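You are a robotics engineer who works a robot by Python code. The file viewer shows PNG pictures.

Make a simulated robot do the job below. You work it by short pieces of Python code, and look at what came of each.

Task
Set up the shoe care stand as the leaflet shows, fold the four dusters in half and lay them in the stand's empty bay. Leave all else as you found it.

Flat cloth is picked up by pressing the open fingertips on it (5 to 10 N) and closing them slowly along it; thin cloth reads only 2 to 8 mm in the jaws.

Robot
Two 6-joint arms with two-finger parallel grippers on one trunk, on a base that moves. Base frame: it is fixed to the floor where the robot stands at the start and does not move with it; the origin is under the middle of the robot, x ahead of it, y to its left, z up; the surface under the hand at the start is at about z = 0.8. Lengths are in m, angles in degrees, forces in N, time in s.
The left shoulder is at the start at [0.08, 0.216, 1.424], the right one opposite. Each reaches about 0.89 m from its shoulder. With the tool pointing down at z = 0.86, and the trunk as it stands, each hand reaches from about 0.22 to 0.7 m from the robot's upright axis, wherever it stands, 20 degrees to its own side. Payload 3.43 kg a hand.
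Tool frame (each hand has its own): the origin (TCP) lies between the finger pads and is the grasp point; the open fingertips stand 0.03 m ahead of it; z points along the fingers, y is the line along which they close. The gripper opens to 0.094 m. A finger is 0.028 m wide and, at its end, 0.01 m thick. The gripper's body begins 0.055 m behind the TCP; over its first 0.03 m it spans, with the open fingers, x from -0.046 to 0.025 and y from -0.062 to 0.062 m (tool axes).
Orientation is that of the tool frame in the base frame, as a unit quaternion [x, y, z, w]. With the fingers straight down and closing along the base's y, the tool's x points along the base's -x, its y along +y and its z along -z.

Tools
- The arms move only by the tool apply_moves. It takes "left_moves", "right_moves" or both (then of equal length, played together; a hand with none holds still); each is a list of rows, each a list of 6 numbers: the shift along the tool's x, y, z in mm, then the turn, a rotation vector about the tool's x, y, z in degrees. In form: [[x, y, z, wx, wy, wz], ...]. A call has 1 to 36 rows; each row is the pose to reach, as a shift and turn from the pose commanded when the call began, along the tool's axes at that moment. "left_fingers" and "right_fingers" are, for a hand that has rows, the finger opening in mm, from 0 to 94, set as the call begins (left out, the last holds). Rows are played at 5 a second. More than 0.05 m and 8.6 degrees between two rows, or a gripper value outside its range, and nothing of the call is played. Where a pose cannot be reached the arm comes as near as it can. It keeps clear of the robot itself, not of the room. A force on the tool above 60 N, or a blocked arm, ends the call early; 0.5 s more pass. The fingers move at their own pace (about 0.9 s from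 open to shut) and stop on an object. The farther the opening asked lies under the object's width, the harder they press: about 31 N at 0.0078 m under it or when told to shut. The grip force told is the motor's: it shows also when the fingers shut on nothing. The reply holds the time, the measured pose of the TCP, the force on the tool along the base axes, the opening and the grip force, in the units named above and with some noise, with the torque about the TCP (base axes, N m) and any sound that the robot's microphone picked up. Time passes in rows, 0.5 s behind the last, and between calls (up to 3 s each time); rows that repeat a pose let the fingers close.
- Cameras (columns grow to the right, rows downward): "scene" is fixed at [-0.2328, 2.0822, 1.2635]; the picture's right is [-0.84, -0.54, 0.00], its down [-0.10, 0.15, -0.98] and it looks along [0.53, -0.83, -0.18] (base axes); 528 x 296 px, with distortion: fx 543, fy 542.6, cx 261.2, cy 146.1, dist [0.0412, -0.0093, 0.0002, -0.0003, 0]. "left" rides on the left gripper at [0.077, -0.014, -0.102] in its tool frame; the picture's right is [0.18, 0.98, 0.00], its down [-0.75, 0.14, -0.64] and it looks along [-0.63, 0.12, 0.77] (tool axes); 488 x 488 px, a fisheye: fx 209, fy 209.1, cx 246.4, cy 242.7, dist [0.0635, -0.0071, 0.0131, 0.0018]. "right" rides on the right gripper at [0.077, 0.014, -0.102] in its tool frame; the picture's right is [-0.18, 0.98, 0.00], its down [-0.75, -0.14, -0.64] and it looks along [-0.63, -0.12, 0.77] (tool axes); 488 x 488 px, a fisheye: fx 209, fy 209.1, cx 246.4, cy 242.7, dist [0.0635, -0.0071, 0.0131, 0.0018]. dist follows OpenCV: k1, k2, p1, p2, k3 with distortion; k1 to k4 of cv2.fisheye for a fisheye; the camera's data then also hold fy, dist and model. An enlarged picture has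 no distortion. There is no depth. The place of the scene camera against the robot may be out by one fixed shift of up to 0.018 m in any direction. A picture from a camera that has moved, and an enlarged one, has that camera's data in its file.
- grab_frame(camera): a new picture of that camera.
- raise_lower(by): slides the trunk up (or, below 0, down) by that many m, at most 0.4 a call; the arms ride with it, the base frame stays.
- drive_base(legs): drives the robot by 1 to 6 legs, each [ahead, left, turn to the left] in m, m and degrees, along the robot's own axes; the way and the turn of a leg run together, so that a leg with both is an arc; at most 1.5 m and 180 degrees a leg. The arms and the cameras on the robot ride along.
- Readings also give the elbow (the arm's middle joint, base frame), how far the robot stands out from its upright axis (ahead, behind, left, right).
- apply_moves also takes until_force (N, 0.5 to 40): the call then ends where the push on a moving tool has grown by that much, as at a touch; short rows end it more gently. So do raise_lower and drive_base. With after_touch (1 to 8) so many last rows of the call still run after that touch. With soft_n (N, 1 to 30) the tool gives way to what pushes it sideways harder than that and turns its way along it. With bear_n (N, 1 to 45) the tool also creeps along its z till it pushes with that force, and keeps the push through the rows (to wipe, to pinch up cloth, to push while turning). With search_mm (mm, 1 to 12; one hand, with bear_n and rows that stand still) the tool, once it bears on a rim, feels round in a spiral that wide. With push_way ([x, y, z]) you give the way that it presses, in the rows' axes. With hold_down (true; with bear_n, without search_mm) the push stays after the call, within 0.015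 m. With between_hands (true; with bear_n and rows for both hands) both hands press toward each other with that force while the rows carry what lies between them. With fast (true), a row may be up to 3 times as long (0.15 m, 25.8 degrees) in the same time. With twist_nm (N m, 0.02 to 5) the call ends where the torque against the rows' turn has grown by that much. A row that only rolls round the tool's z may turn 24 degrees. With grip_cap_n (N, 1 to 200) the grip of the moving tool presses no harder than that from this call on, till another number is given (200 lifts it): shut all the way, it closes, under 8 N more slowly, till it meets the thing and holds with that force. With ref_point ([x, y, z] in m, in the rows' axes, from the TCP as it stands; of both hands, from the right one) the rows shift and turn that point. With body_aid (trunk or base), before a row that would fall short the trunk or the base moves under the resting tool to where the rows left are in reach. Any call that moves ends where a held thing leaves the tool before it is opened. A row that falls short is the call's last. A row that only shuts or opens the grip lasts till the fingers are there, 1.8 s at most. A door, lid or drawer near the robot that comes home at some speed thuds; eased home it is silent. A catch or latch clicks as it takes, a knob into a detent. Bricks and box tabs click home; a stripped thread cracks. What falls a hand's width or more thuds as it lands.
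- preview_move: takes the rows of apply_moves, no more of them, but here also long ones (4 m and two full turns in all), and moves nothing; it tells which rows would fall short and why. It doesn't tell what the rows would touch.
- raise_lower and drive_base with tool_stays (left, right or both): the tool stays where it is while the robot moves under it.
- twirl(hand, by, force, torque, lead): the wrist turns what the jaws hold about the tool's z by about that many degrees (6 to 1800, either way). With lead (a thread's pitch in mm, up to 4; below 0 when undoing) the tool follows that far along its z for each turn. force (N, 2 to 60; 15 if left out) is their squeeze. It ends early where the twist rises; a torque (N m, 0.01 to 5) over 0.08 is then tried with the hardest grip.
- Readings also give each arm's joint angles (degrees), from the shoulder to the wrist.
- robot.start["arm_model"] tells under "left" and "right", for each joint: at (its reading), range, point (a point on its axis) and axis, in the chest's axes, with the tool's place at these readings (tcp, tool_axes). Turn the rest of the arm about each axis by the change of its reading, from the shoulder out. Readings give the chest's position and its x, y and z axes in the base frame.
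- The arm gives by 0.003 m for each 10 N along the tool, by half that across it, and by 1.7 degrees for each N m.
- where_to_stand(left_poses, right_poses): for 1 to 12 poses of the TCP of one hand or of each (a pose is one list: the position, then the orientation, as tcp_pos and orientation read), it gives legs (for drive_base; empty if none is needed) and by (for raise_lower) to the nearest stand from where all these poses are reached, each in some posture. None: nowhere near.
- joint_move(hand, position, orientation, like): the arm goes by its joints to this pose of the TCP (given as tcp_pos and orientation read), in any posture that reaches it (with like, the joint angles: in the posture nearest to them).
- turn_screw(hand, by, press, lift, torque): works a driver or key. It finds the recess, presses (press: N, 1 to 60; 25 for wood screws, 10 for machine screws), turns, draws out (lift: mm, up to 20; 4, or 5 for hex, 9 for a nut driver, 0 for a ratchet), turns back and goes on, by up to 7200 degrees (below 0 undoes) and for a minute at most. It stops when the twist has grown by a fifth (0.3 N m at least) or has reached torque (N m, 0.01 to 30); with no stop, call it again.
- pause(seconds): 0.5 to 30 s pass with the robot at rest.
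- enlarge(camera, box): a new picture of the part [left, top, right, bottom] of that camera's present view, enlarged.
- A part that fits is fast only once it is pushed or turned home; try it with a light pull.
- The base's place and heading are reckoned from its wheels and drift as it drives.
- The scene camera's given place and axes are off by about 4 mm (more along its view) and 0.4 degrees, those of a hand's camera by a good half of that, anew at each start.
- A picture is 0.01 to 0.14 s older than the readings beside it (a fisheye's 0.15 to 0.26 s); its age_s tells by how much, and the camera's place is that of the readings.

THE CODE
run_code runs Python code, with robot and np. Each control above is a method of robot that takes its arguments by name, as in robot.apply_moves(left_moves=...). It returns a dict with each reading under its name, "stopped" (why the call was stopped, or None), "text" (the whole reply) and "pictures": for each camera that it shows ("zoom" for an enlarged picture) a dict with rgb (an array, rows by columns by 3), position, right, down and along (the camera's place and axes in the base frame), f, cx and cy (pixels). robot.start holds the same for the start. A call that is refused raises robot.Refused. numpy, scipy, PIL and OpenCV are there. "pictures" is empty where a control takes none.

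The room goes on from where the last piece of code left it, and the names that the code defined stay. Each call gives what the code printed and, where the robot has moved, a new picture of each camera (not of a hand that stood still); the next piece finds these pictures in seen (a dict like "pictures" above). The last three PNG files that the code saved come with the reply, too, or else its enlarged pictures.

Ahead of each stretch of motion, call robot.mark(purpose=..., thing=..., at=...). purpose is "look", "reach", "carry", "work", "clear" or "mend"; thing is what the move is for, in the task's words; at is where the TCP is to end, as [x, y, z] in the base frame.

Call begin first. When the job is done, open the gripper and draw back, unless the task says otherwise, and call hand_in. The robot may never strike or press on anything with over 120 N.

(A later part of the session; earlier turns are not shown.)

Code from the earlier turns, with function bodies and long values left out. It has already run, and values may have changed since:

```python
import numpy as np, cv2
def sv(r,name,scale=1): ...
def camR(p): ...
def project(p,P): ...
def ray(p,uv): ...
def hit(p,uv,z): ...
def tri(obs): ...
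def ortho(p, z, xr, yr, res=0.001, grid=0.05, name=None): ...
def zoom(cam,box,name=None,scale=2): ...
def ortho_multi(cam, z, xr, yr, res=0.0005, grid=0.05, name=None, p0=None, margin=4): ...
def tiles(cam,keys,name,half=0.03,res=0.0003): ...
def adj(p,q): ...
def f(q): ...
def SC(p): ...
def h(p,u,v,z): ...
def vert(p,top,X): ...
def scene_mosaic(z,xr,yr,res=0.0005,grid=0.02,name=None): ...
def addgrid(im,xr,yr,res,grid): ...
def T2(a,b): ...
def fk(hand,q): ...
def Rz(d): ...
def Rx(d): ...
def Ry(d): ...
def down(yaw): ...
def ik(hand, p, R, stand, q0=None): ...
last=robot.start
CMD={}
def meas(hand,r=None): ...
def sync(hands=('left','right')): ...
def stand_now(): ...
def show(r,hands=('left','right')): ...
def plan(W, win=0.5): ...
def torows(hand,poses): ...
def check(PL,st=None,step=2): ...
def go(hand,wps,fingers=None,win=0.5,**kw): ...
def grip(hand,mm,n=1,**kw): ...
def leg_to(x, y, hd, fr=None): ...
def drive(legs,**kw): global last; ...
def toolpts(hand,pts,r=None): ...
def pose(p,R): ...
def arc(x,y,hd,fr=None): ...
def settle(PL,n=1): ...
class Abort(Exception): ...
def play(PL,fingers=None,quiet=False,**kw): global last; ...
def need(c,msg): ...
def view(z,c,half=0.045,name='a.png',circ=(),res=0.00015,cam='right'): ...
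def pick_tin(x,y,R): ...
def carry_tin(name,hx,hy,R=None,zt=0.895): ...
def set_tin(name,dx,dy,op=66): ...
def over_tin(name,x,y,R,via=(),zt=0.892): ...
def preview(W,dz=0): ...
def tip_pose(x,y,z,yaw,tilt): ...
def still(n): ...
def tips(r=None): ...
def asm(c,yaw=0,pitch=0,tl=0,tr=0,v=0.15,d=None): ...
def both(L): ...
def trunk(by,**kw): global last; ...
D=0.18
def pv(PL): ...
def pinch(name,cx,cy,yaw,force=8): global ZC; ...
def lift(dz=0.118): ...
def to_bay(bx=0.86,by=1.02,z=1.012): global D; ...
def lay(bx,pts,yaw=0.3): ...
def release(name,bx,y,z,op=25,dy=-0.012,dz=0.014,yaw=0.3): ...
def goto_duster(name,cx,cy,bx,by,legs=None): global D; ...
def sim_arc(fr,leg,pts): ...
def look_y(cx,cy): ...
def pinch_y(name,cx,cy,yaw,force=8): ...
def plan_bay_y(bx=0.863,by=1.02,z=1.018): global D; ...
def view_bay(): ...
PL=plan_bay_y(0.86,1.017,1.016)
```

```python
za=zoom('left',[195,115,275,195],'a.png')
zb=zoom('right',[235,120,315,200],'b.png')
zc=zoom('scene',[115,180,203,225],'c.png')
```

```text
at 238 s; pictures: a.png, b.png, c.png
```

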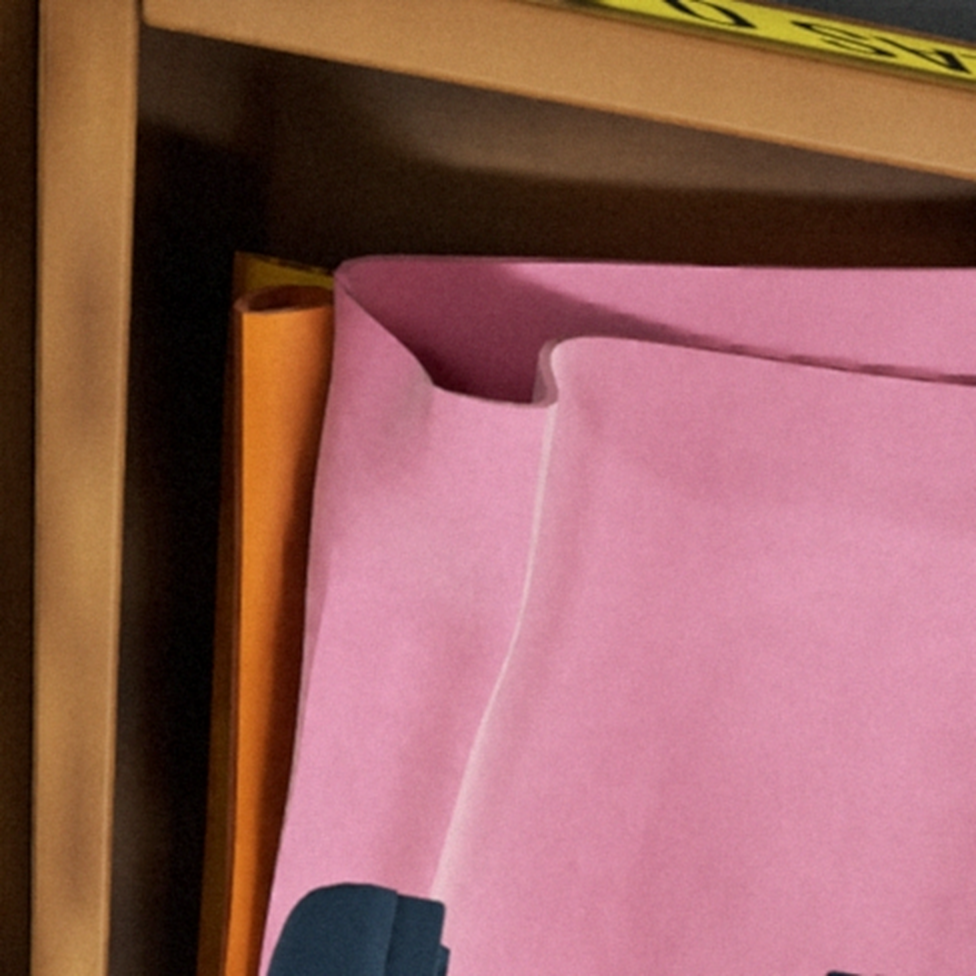

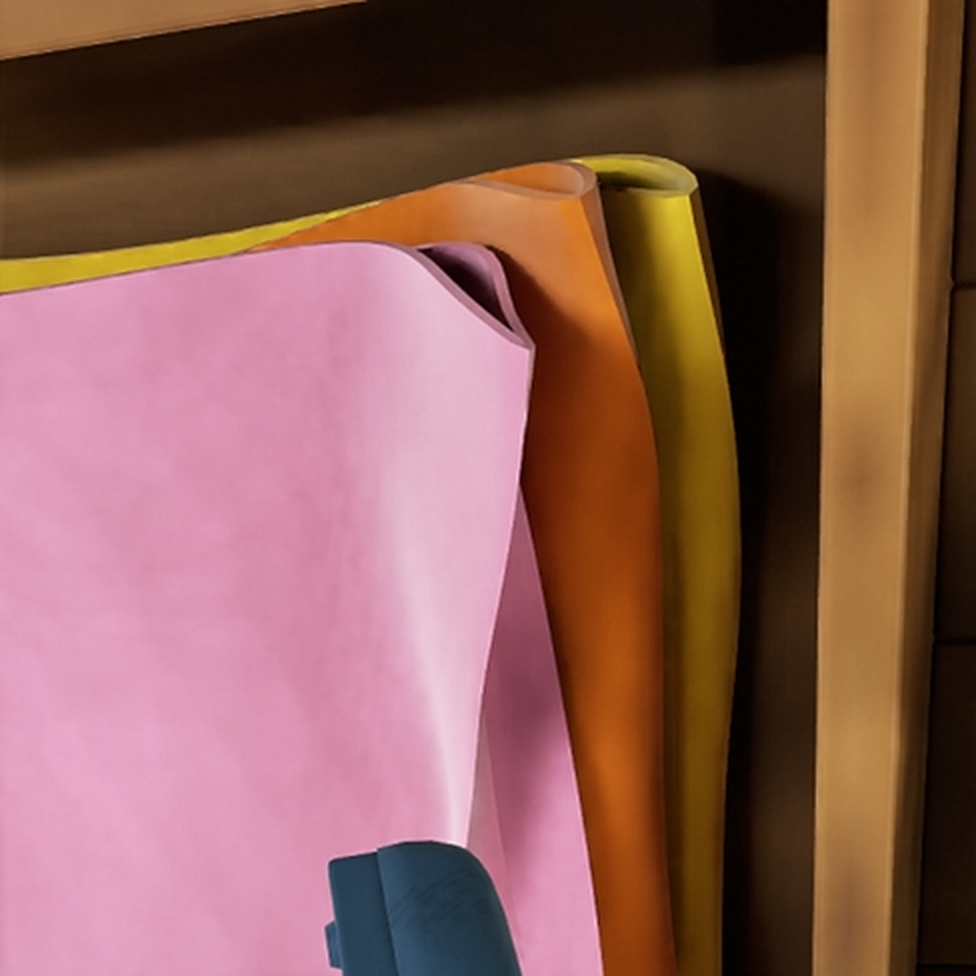

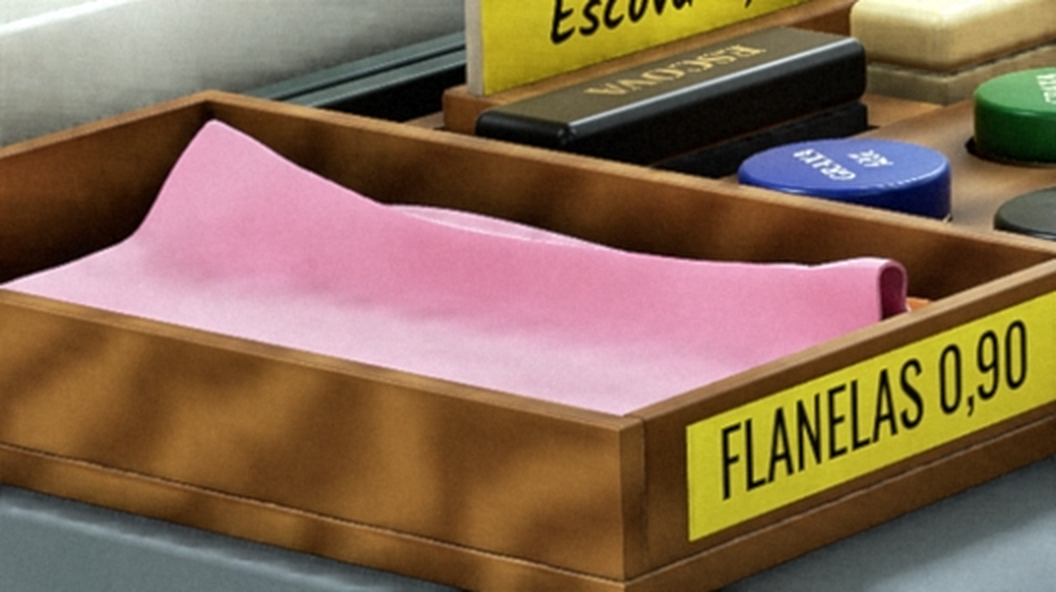

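```python
def smooth(name,bx,z,y0=0.958,y1=0.913,d=0.19):
    robot.mark(purpose='work',thing='smooth down the fold of the %s duster'%name,at=[bx+d/2,y1-0.011,z+0.028])
    PL=plan(both([asm((bx,y0+0.004,z+0.018),0.3,0,12,22,0.05,d),asm((bx,y0,z),0.3,0,12,22,0.03,d),asm((bx,y1,z-0.001),0.3,0,12,22,0.025,d)]),0.3); check(PL); pv(PL)
    return play(PL,until_force=7)
robot.mark(purpose='reach',thing='fold of the pink duster',at=[0.953,0.947,0.857])
PL=plan(both([asm((0.858,0.962,0.935),0.3,0,12,22,0.08,0.19)]),0.3); check(PL)
play(PL,{'left':0,'right':0},quiet=True)
trunk(-0.08)
smooth('pink',0.858,0.829)
zc=zoom('scene',[95,165,200,230],'c.png')
zb=zoom('right',[150,110,340,260],'b.png')
za=zoom('left',[170,110,360,260],'a.png')
```

```text
check left 5 rows; worst 0.0 qmin [-41.  42.   0.  49. -12. -94.  -2.] qmax [-37.  44.   0.  53. -12. -93.   3.] elbow zmin 1.18
check right 5 rows; worst 0.0 qmin [   7.   39.    0.   43.   19.  -83. -153.] qmax [  10.   46.    0.   54.   20.  -78. -151.] elbow zmin 1.17
t=240.9 stopped=None base=[0.2431, 0.6832, 37.8] chest=[0.244 0.684 1.343]
 left p=[0.7626 0.9554 0.8853] ypr=[ 0.5  0.1 11.8] F=[1.6, 2.8, -0.5] open=0.0000 grip=16.4 q=[-36.7, 41.6, 0.0, 53.2, -11.9, -94.7, -1.5]
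 right p=[0.9525 0.9514 0.8836] ypr=[-1.798e+02 -1.000e-01 -2.200e+01] F=[1.9, -1.8, -1.3] open=0.0000 grip=22.5 q=[6.4, 45.7, 0.0, 43.4, 19.2, -78.1, -151.0]
check left 15 rows; worst 0.0 qmin [-42.  42.   0.  46. -12. -94.  -1.] qmax [-37.  43.   0.  52. -12. -89.   4.] elbow zmin 1.10
check right 15 rows; worst 0.0 qmin [   7.   40.    0.   37.   19.  -79. -155.] qmax [  11.   46.    0.   49.   20.  -73. -151.] elbow zmin 1.09
every row is in reach
t=244.4 stopped=None base=[0.243, 0.6831, 37.8] chest=[0.244 0.684 1.343]
 left p=[0.7627 0.9065 0.8567] ypr=[ 0.5  0.1 11.9] F=[0.9, 3.3, 0.0] open=0.0000 grip=16.8 q=[-41.4, 42.6, 0.0, 46.2, -11.8, -89.8, 4.4]
 right p=[0.9533 0.9024 0.8556] ypr=[-1.798e+02 -1.000e-01 -2.200e+01] F=[0.9, 0.9, 0.7] open=0.0000 grip=22.9 q=[10.5, 40.2, 0.0, 48.6, 19.9, -79.2, -155.2]
  ! left joints allow a turn about the tool's z of: [170.0, -160.0]
  ! right joints allow a turn about the tool's z of: [320.0, -10.0]
at 244 s; pictures: scene, right, left, c.png, b.png, a.png
```

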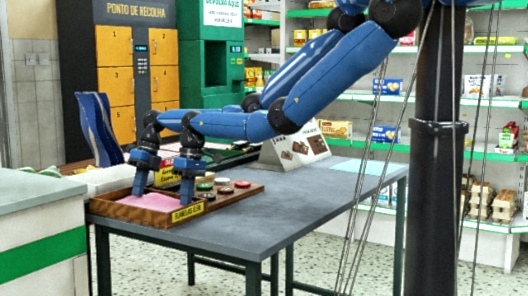

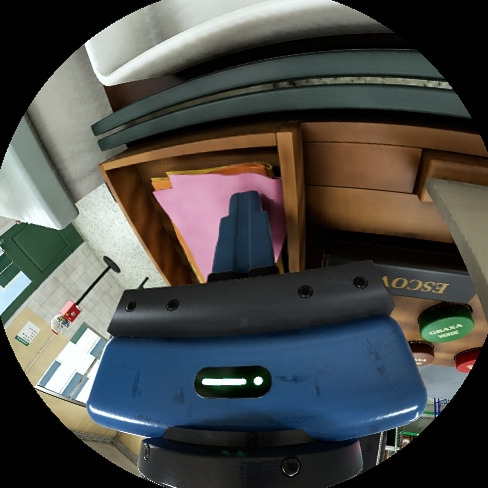

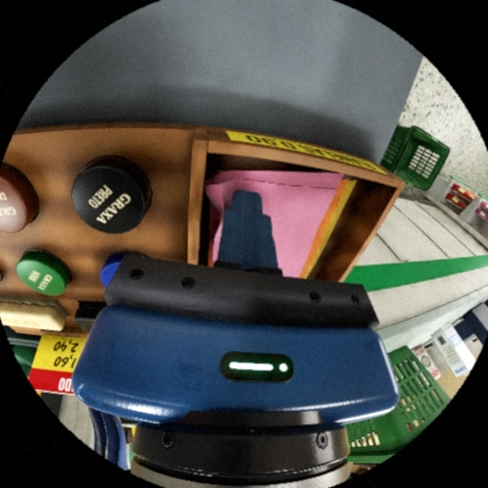

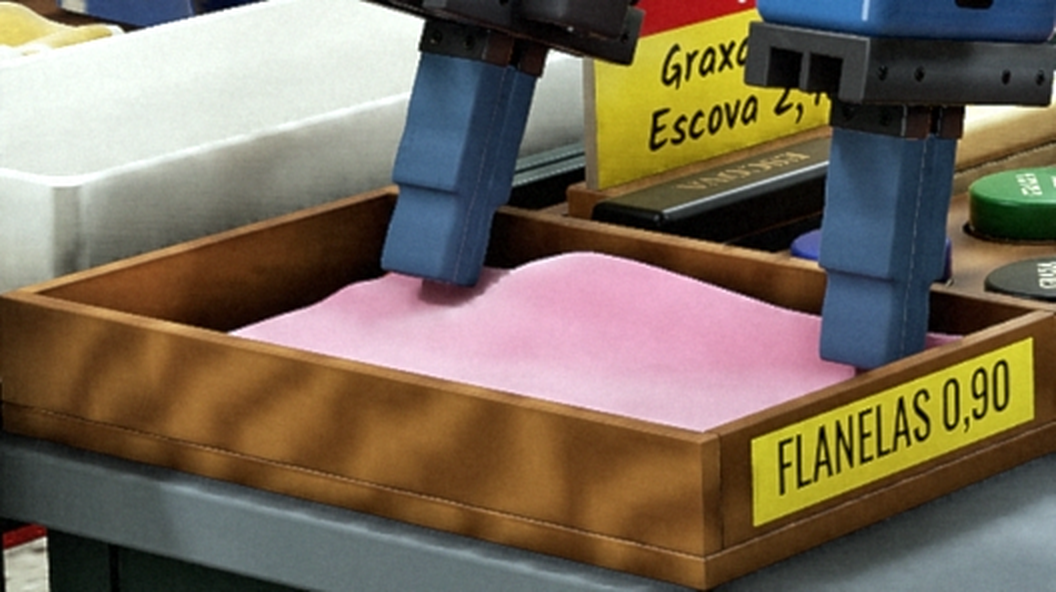

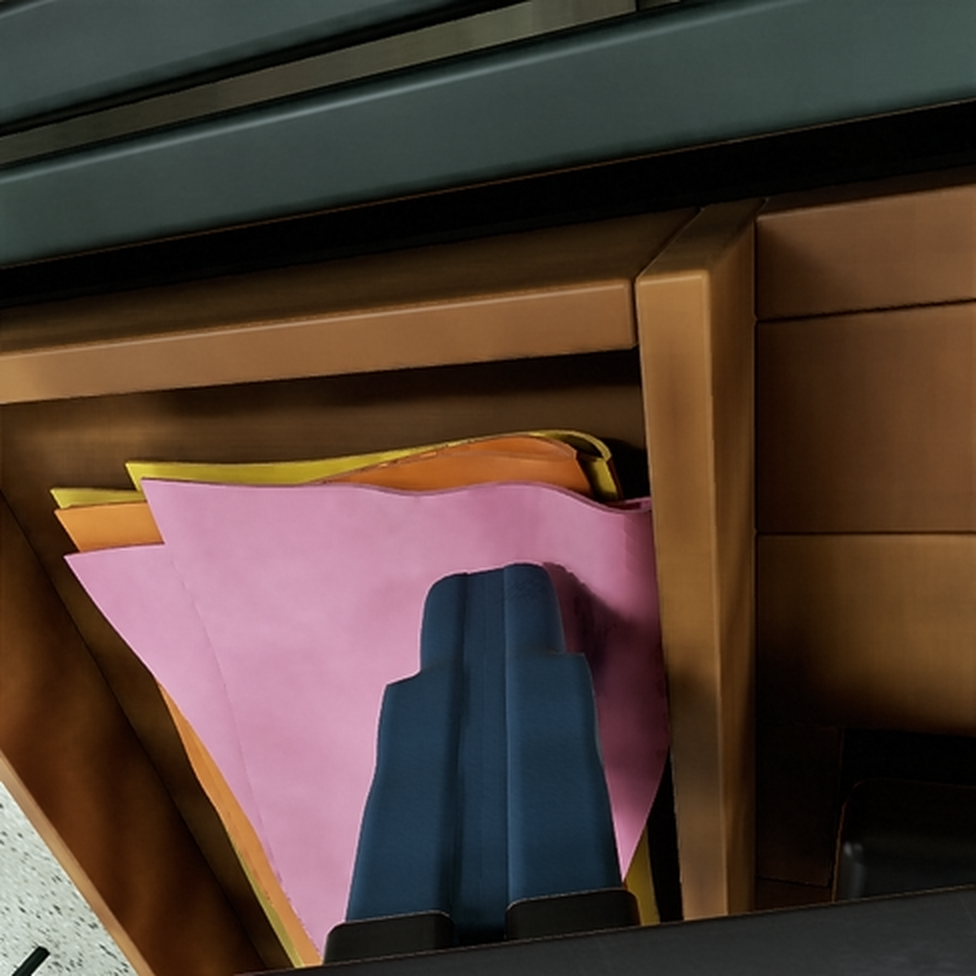

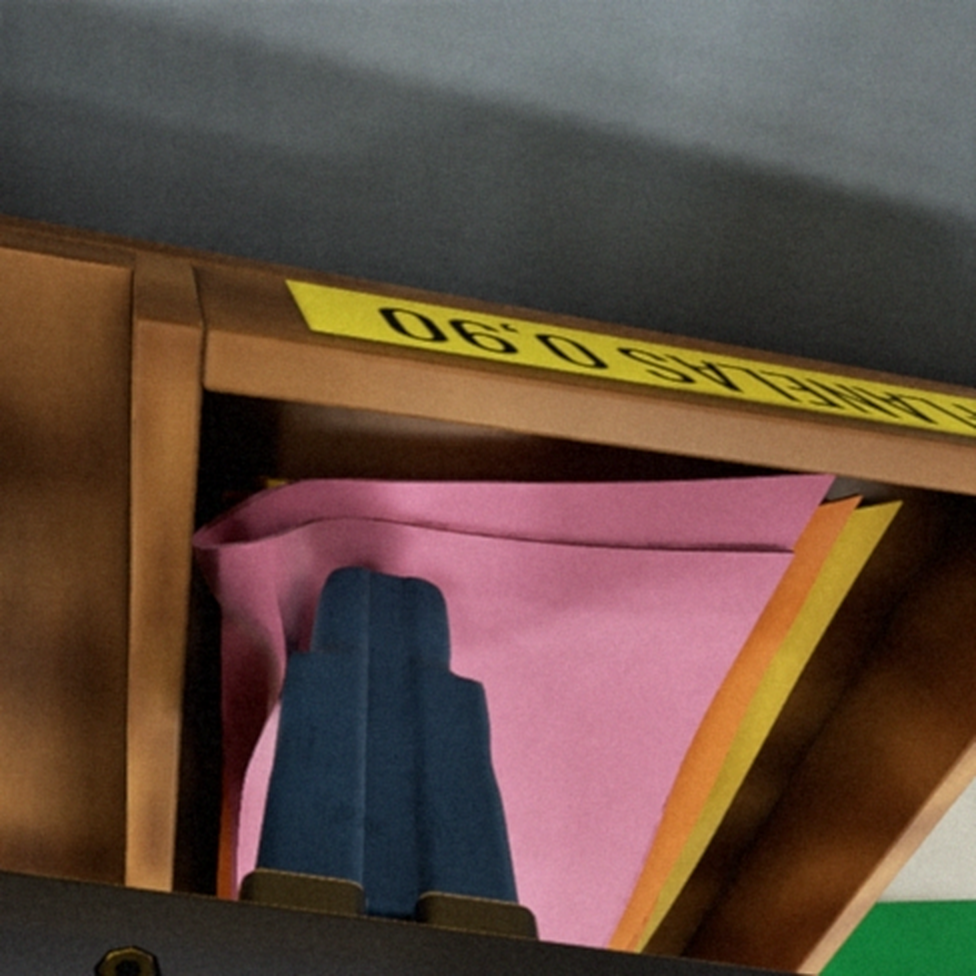

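```python
_=ortho_multi('right',0.82,(0.88,1.02),(0.87,1.06),0.00025,0.01,'a.png')
_=ortho_multi('left',0.82,(0.70,0.84),(0.87,1.06),0.00025,0.01,'b.png')
```

```text
at 244 s; pictures: a.png, b.png
```

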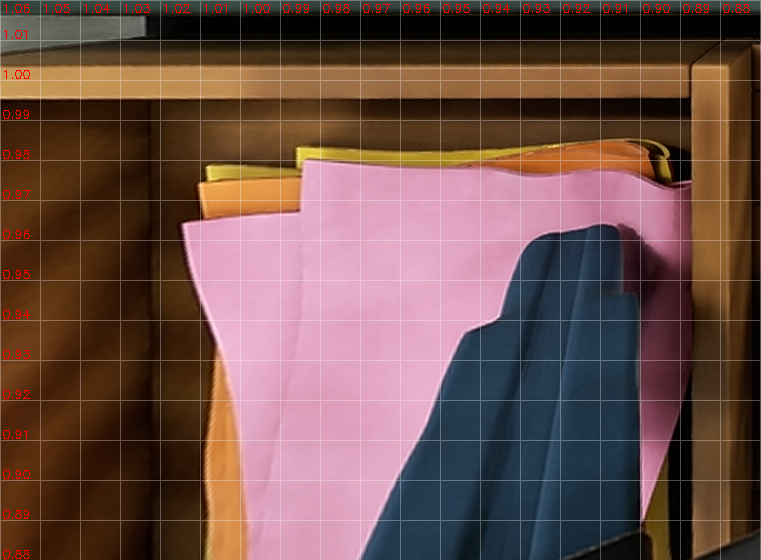

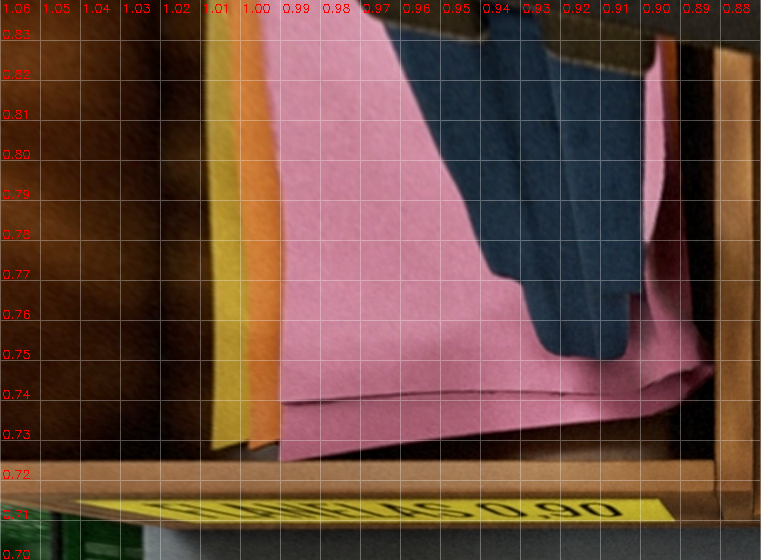

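```python
robot.mark(purpose='mend',thing='top layer of the pink duster',at=[0.946,0.924,0.853])
def rt(x,y,z,t=22,v=0.02):
    p,R=tip_pose(x,y,z,180.3,t); return (p,R,v)
go('right',[rt(0.953,0.915,0.8265),rt(0.946,0.935,0.8245)],win=0.2,until_force=6)
_=ortho_multi('right',0.82,(0.88,1.02),(0.87,1.06),0.00025,0.01,'a.png')
zc=zoom('scene',[95,165,200,230],'c.png')
```

```text
t=246.1 stopped=None base=[0.243, 0.6831, 37.8] chest=[0.244 0.684 1.343]
 right p=[0.9463 0.9234 0.8523] ypr=[-1.798e+02 -1.000e-01 -2.200e+01] F=[0.8, -1.7, -0.7] open=0.0000 grip=22.9 q=[8.4, 41.3, 0.0, 45.9, 19.7, -77.0, -153.7]
  ! right joints allow a turn about the tool's z of: [320.0, -10.0]
at 246 s; pictures: scene, right, a.png, c.png
```

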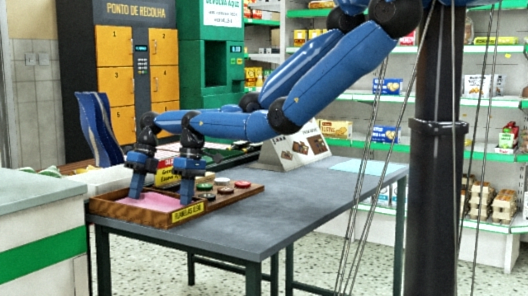

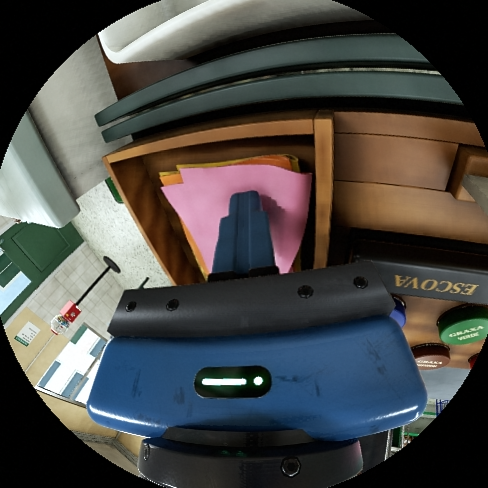

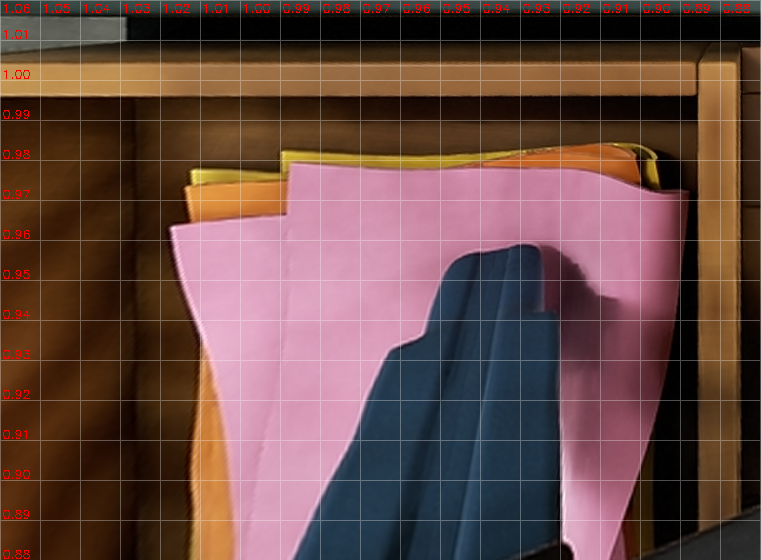

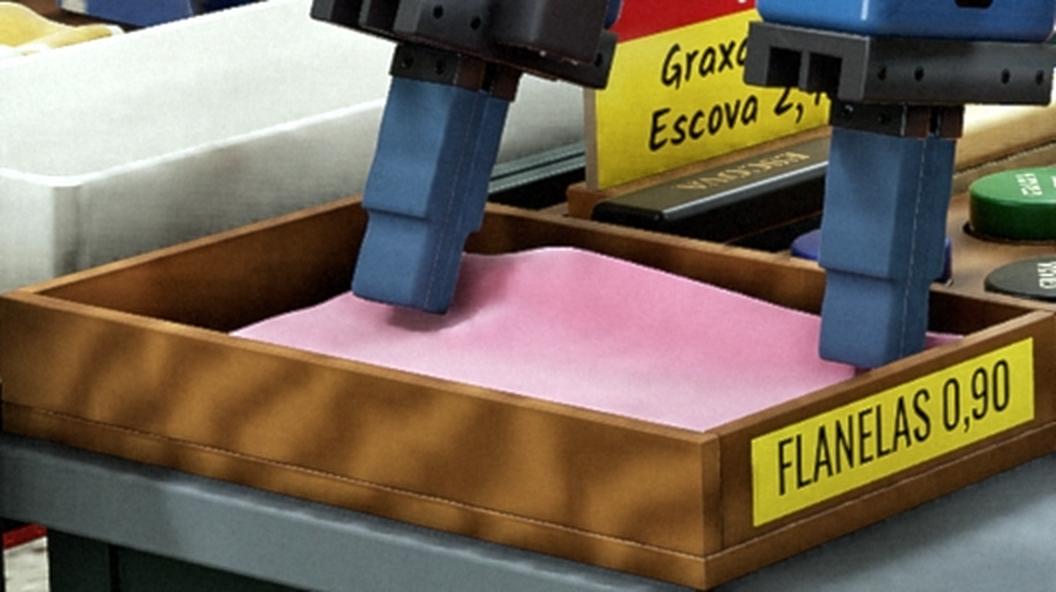

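```python
go('right',[rt(0.95,0.95,0.827,v=0.03),rt(0.952,0.962,0.822)],win=0.2,quiet=True)
play({'right':[CMD['right']]*6},bear_n=3)
print(tips())
p,R=CMD['right']
play({'right':[(p+np.array([-0.005,0.01,0])*s,R) for s in (0.25,0.5,0.75,1,1)]})
print(tips())
_=ortho_multi('right',0.817,(0.88,1.02),(0.87,1.06),0.00025,0.01,'a.png')
zc=zoom('scene',[95,165,200,230],'c.png')
```

```text
t=249.3 stopped=None base=[0.243, 0.6831, 37.8] chest=[0.243 0.683 1.343]
 right p=[0.9525 0.9519 0.8475] ypr=[-179.8    0.   -22. ] F=[0.7, -2.0, 2.3] open=0.0000 grip=23.0 q=[6.3, 48.8, 0.0, 30.7, 20.1, -69.0, -154.3]
  ! right joints allow a turn about the tool's z of: [320.0, -10.0]
[array([0.76241563, 0.91264486, 0.82763619]), array([0.9524771 , 0.96314462, 0.81968709])]
t=250.5 stopped=None base=[0.243, 0.6831, 37.8] chest=[0.243 0.683 1.343]
 right p=[0.948  0.9615 0.8475] ypr=[-179.8    0.   -22. ] F=[2.0, -1.3, 2.1] open=0.0000 grip=23.4 q=[5.3, 49.1, 0.0, 30.0, 19.9, -68.2, -153.5]
  ! right joints allow a turn about the tool's z of: [320.0, -10.0]
[array([0.76241563, 0.91274486, 0.82763619]), array([0.9479771 , 0.97274462, 0.81968709])]
at 250 s; pictures: scene, right, a.png, c.png
```

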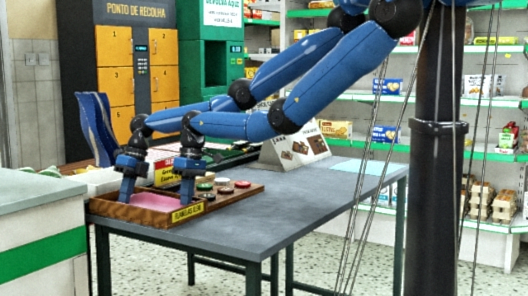

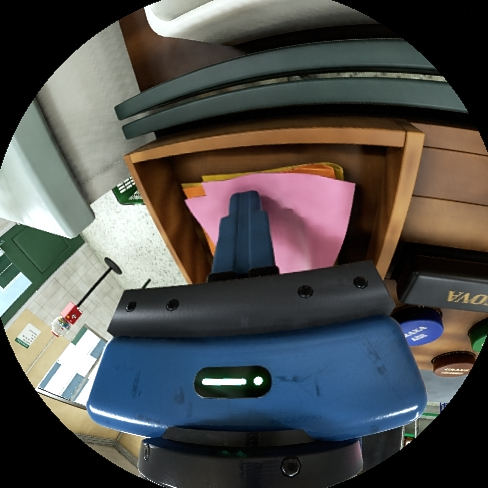

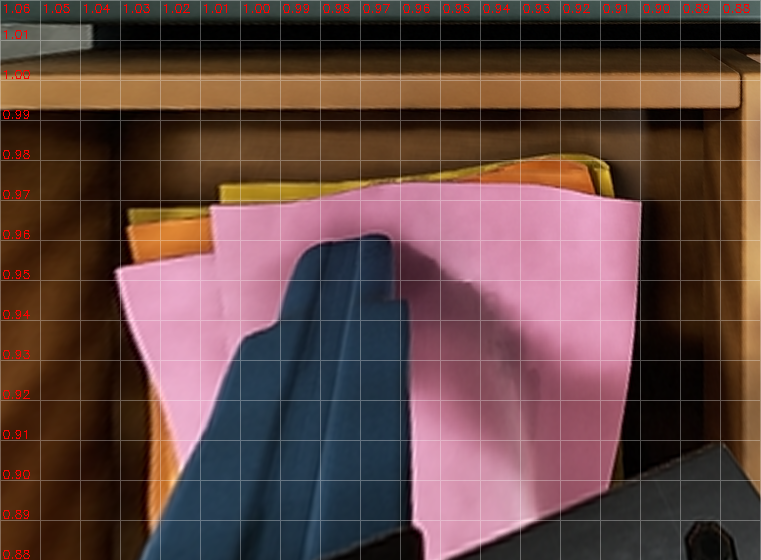

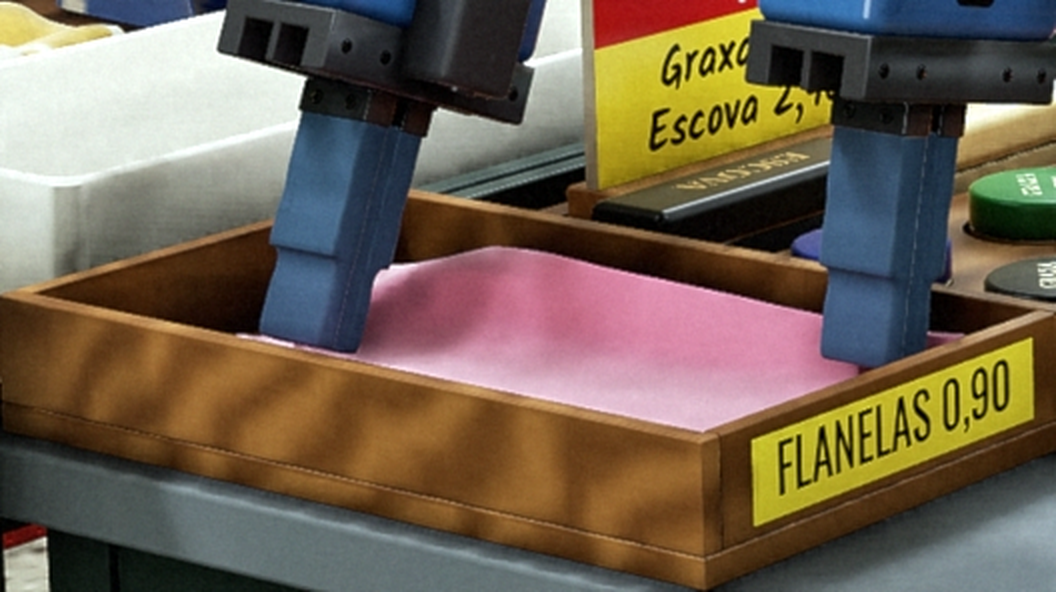

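```python
p,R=CMD['right']
rows=[(p+np.array([0.005,-0.011,0])*s,R) for s in (0.33,0.67,1)]
p2=rows[-1][0]+[0,0,0.0008]
rows+=[(p2,R)]+[(p2+np.array([-0.007,0.014,0])*s,R) for s in (0.25,0.5,0.75,1,1)]
play({'right':rows})
print(tips())
_=ortho_multi('right',0.816,(0.88,1.02),(0.87,1.06),0.00025,0.01,'a.png')
```

```text
t=252.5 stopped=None base=[0.243, 0.6831, 37.8] chest=[0.244 0.683 1.343]
 right p=[0.9469 0.962  0.8475] ypr=[-179.8    0.   -22. ] F=[2.1, -0.8, 1.6] open=0.0000 grip=23.2 q=[5.2, 48.9, 0.0, 30.6, 19.8, -68.5, -153.3]
  ! right joints allow a turn about the tool's z of: [320.0, -10.0]
[array([0.76291563, 0.91184486, 0.82753619]), array([0.9468771 , 0.97324462, 0.81968709])]
at 252 s; pictures: scene, a.png
```

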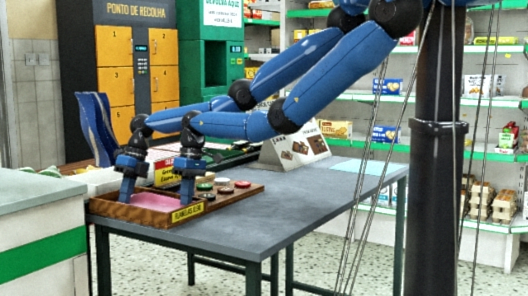

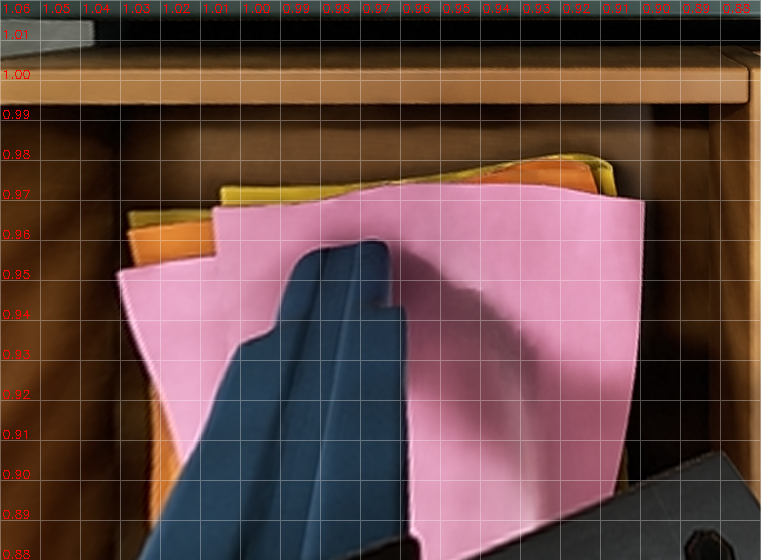

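```python
p,R=CMD['right']
rows=[(p+np.array([0.007,-0.012,0])*s,R) for s in (0.33,0.67,1)]
p2=rows[-1][0]+[0,0,0.0011]
play({'right':rows+[(p2,R),(p2,R)]})
_=ortho_multi('right',0.816,(0.88,1.02),(0.87,1.06),0.00025,0.01,'a.png')
play({'right':[(p2+np.array([-0.006,0.012,0])*s,R) for s in (0.25,0.5,0.75,1,1)]})
_=ortho_multi('right',0.816,(0.88,1.02),(0.87,1.06),0.00025,0.01,'b.png')
```

```text
t=253.5 stopped=None base=[0.243, 0.6831, 37.8] chest=[0.244 0.684 1.343]
 right p=[0.9531 0.9508 0.8478] ypr=[-1.798e+02 -1.000e-01 -2.210e+01] F=[-0.1, 1.7, 1.4] open=0.0000 grip=22.8 q=[6.5, 48.5, 0.0, 31.4, 20.2, -69.4, -154.4]
  ! right joints allow a turn about the tool's z of: [320.0, -10.0]
t=254.6 stopped=None base=[0.243, 0.6831, 37.8] chest=[0.244 0.684 1.343]
 right p=[0.9473 0.9627 0.8481] ypr=[-1.798e+02 -1.000e-01 -2.190e+01] F=[1.6, -2.1, 0.7] open=0.0000 grip=23.2 q=[5.2, 49.2, 0.0, 30.1, 19.9, -68.4, -153.3]
  ! right joints allow a turn about the tool's z of: [320.0, -10.0]
at 255 s; pictures: scene, a.png, b.png
```

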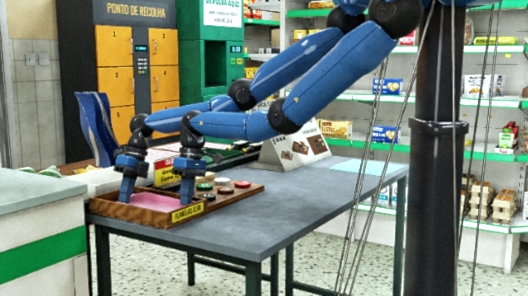

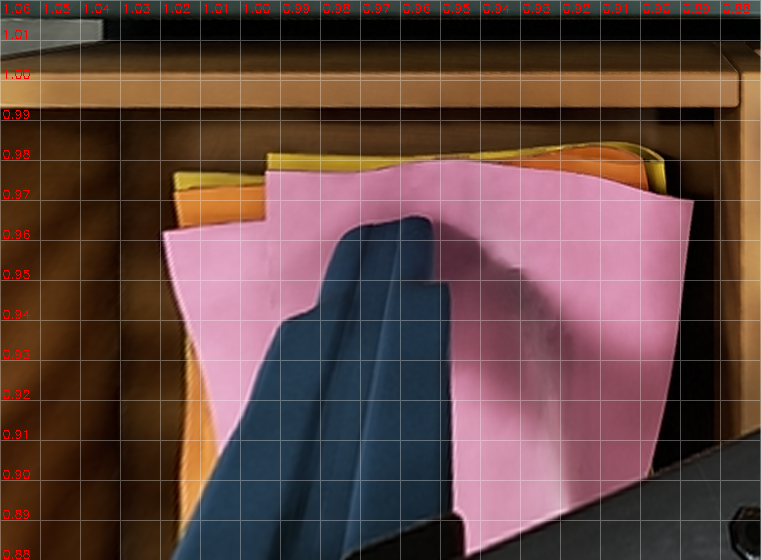

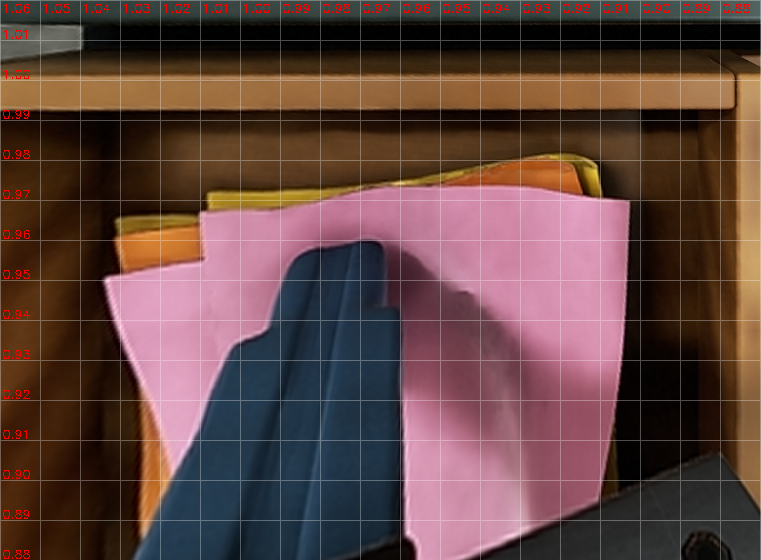

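```python
p,R=CMD['right']
play({'right':[(p+np.array([0.005,-0.009,-0.0005])*s,R) for s in (0.33,0.67,1)]},quiet=True)
robot.mark(purpose='clear',thing='pink duster',at=[0.952,0.954,0.93])
trunk(0.08)
zoom('scene',[95,175,200,230],'c.png')
_=ortho_multi('right',0.817,(0.88,1.02),(0.87,1.06),0.00025,0.01,'a.png')
_=ortho_multi('left',0.817,(0.70,0.84),(0.87,1.06),0.00025,0.01,'b.png')
```

```text
t=257.1 stopped=None base=[0.2429, 0.6831, 37.8] chest=[0.244 0.684 1.422]
 left p=[0.7635 0.9066 0.9363] ypr=[ 0.5  0.1 11.8] F=[0.8, 1.6, -0.7] open=0.0000 grip=16.2 q=[-41.4, 42.8, 0.0, 45.9, -11.8, -89.7, 4.4]
 right p=[0.9525 0.9537 0.9266] ypr=[-1.798e+02 -1.000e-01 -2.200e+01] F=[2.8, -1.1, 0.1] open=0.0000 grip=23.5 q=[6.2, 49.0, 0.0, 30.3, 20.1, -68.8, -154.3]
at 257 s; pictures: scene, right, left, c.png, a.png, b.png
```

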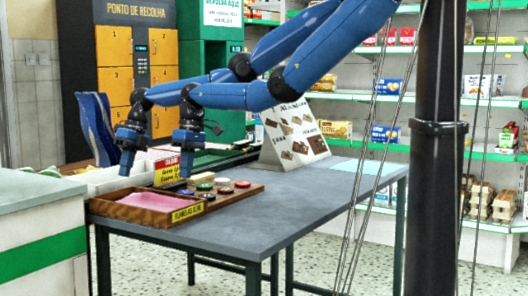

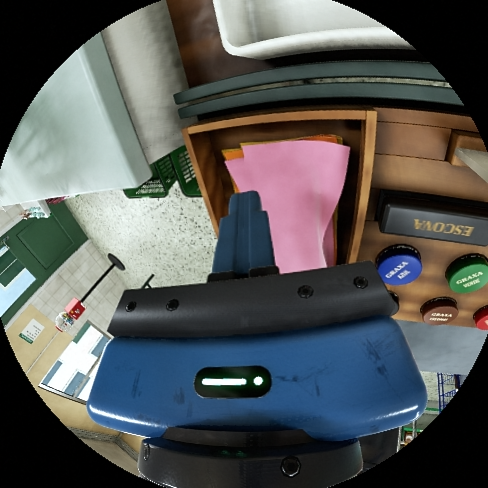

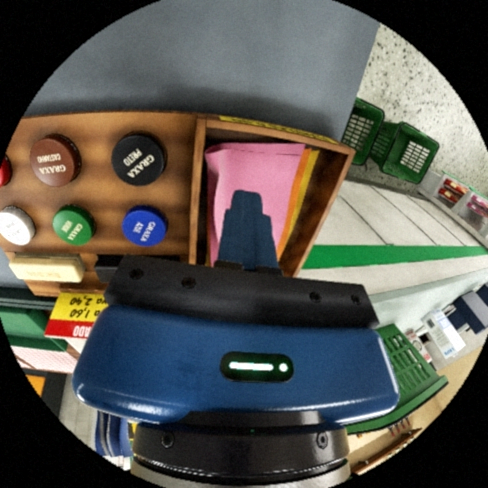

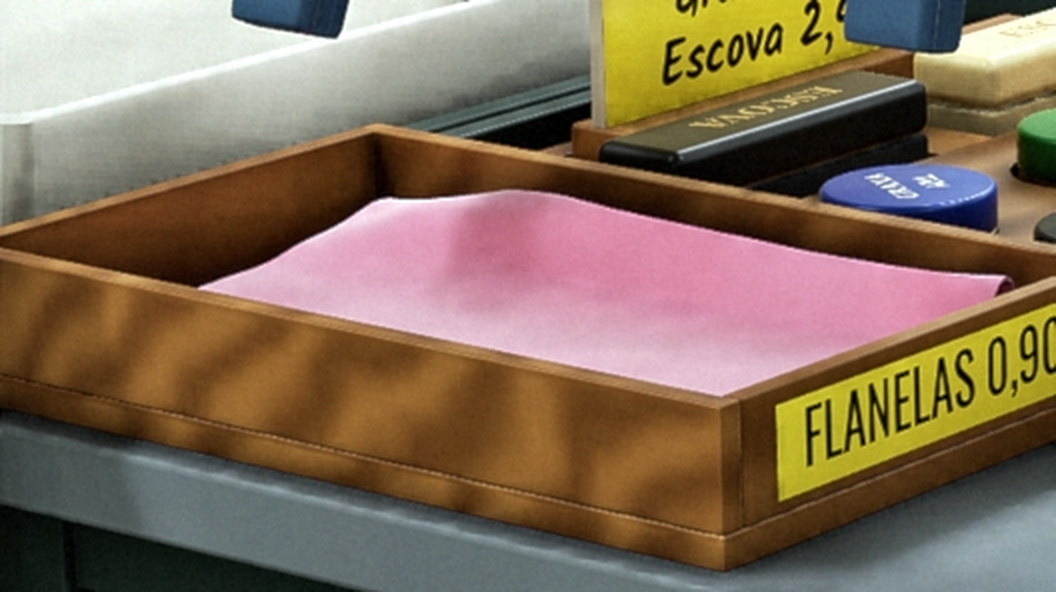

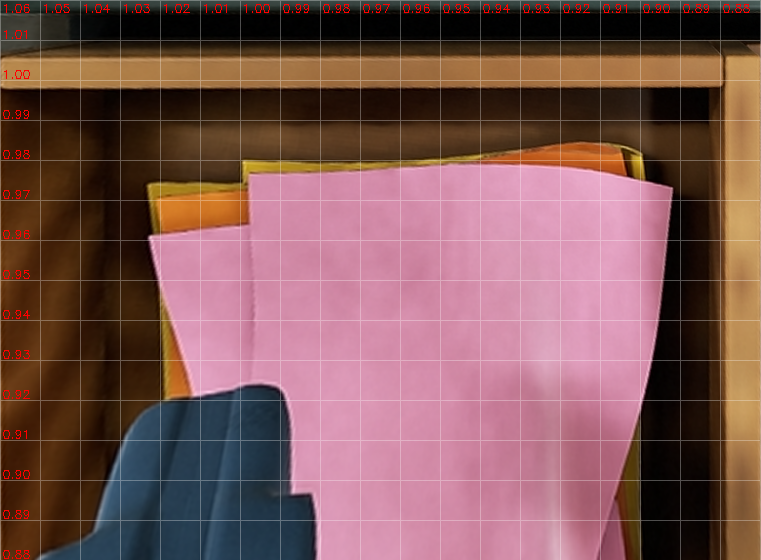

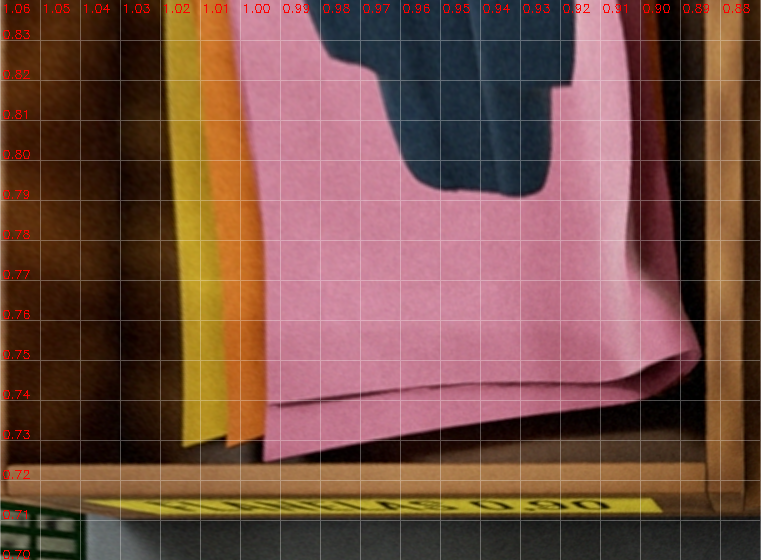

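```python
def goto_duster(name,cx,cy,bx,by,legs=None,op=56):
    global D
    D=0.18
    robot.mark(purpose='reach',thing=name+' duster',at=[cx,cy-0.09,0.832])
    b=last['robot x, y, heading']; rel=np.array([cx-bx,cy-by,0]); c=np.array([b[0],b[1],0])+Rz(b[2])@rel; yw=b[2]-90
    PL=plan(both([asm((0.76,0.935,0.91),yw*0.3,0,7,12,0.18),asm((c[0]+0.02,c[1]-0.005,0.89),yw*0.9,0,0,0,0.18),asm((c[0],c[1],0.862),yw,0,0,0,0.1)]),0.6); check(PL); pv(PL)
    play(PL,{'left':op,'right':op})
    drive(legs or [arc(bx,by,0)])
goto_duster('turquoise',0.572,0.028,0.12,0.028,legs=[arc(0.125,0.31,0),[-0.005,-0.288,0]],op=48)
look_y(0.572,0.028)
```

```text
check left 13 rows; worst 0.0 qmin [ -41.    6.    0.   49.  -12. -106.  -71.] qmax [-19.  41.   0.  97.   0. -91.   3.] elbow zmin 1.07
check right 13 rows; worst 0.0 qmin [ -19.    6.    0.   36.   -0. -104. -152.] qmax [  6.  46.   0.  97.  19. -72. -71.] elbow zmin 1.07
every row is in reach
t=260.1 stopped=None base=[0.243, 0.6831, 37.8] chest=[0.244 0.684 1.422]
 left p=[0.5452 1.0311 0.8938] ypr=[-52.1   0.5   0. ] F=[0.6, 0.3, 1.9] open=0.0485 grip=0.2 q=[-18.9, 5.9, 0.0, 96.8, -0.5, -102.9, -71.0]
 right p=[0.6547 0.8887 0.8918] ypr=[128.    0.3  -0.2] F=[1.7, -0.6, -0.8] open=0.0485 grip=0.0 q=[-19.0, 5.8, 0.0, 96.5, -0.3, -102.3, -71.3]
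  ! left joints allow a turn about the tool's z of: [100.0, -240.0]
  ! right joints allow a turn about the tool's z of: [240.0, -100.0]
t=265.4 stopped=None base=[0.1231, 0.0323, -0.2] chest=[0.122 0.035 1.422]
 left p=[0.5736 0.125  0.8933] ypr=[-90.5   0.2   0.1] F=[2.1, 0.9, 0.9] open=0.0485 grip=0.1 q=[-18.6, 5.7, 0.0, 96.9, -0.2, -102.5, -71.7]
 right p=[ 0.5727 -0.0554  0.8918] ypr=[90.1  0.2 -0.1] F=[1.3, -0.2, -0.7] open=0.0485 grip=0.1 q=[-19.0, 5.9, 0.0, 96.5, -0.3, -102.4, -71.4]
at 265 s; pictures: scene, right, left, a.png, b.png
```

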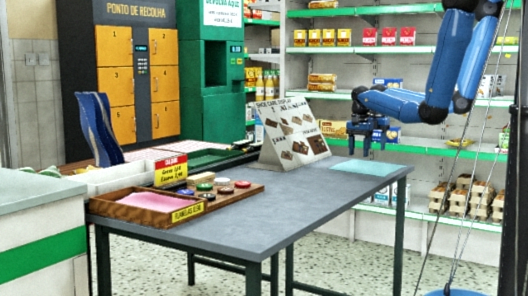

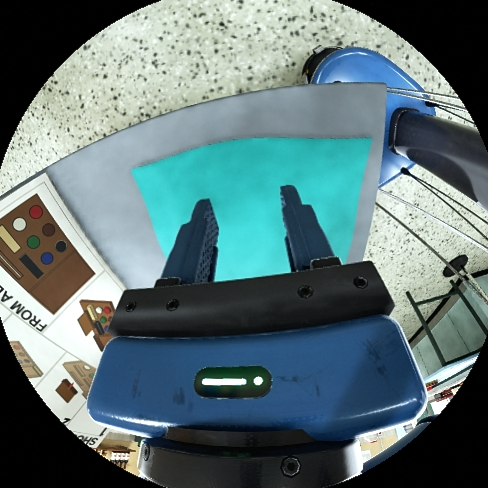

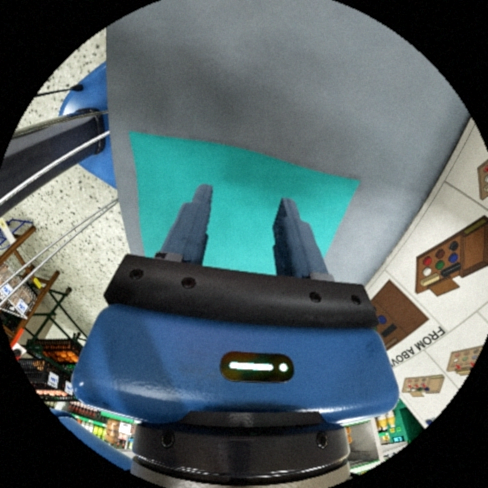

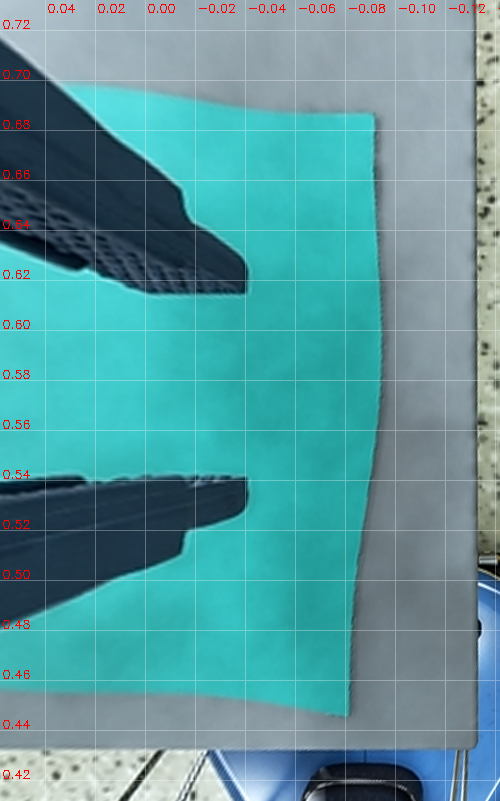

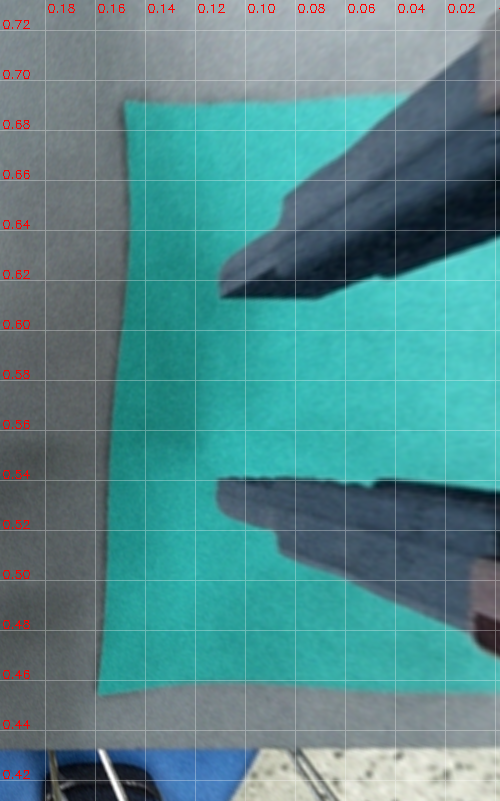

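```python
pinch_y('turquoise',0.572,0.030,-92.1)
```

```text
t=268.5 stopped=None base=[0.1231, 0.0326, -0.2] chest=[0.121 0.037 1.422]
 left p=[0.5757 0.121  0.8314] ypr=[-91.9  -0.1   0.2] F=[4.8, 0.4, 9.3] open=0.0476 grip=0.1 q=[-19.1, 6.3, 0.0, 85.0, 0.0, -91.1, -72.6]
 right p=[ 0.5684 -0.0586  0.8313] ypr=[87.7  0.3  0.2] F=[-1.4, -1.1, 7.9] open=0.0485 grip=0.1 q=[-18.5, 5.2, 0.0, 86.4, -0.3, -91.8, -69.5]
  ! left joints allow a turn about the tool's z of: [100.0, -240.0]
  ! right joints allow a turn about the tool's z of: [240.0, -100.0]
t=273.5 stopped=None base=[0.1231, 0.0325, -0.2] chest=[0.12  0.037 1.422]
 left p=[0.5732 0.1211 0.8313] ypr=[-92.1   0.    0. ] F=[-1.6, -0.7, 9.2] open=0.0025 grip=9.2 q=[-19.2, 6.2, 0.0, 85.0, 0.0, -91.3, -72.7]
 right p=[ 0.5678 -0.0582  0.8315] ypr=[87.7  0.2 -0.3] F=[-1.0, 1.3, 5.9] open=0.0030 grip=10.0 q=[-18.5, 5.0, 0.0, 86.5, -0.1, -91.4, -69.6]
  ! left joints allow a turn about the tool's z of: [100.0, -240.0]
  ! right joints allow a turn about the tool's z of: [240.0, -100.0]
at 274 s; pictures: scene, right, left, a.png, b.png
```

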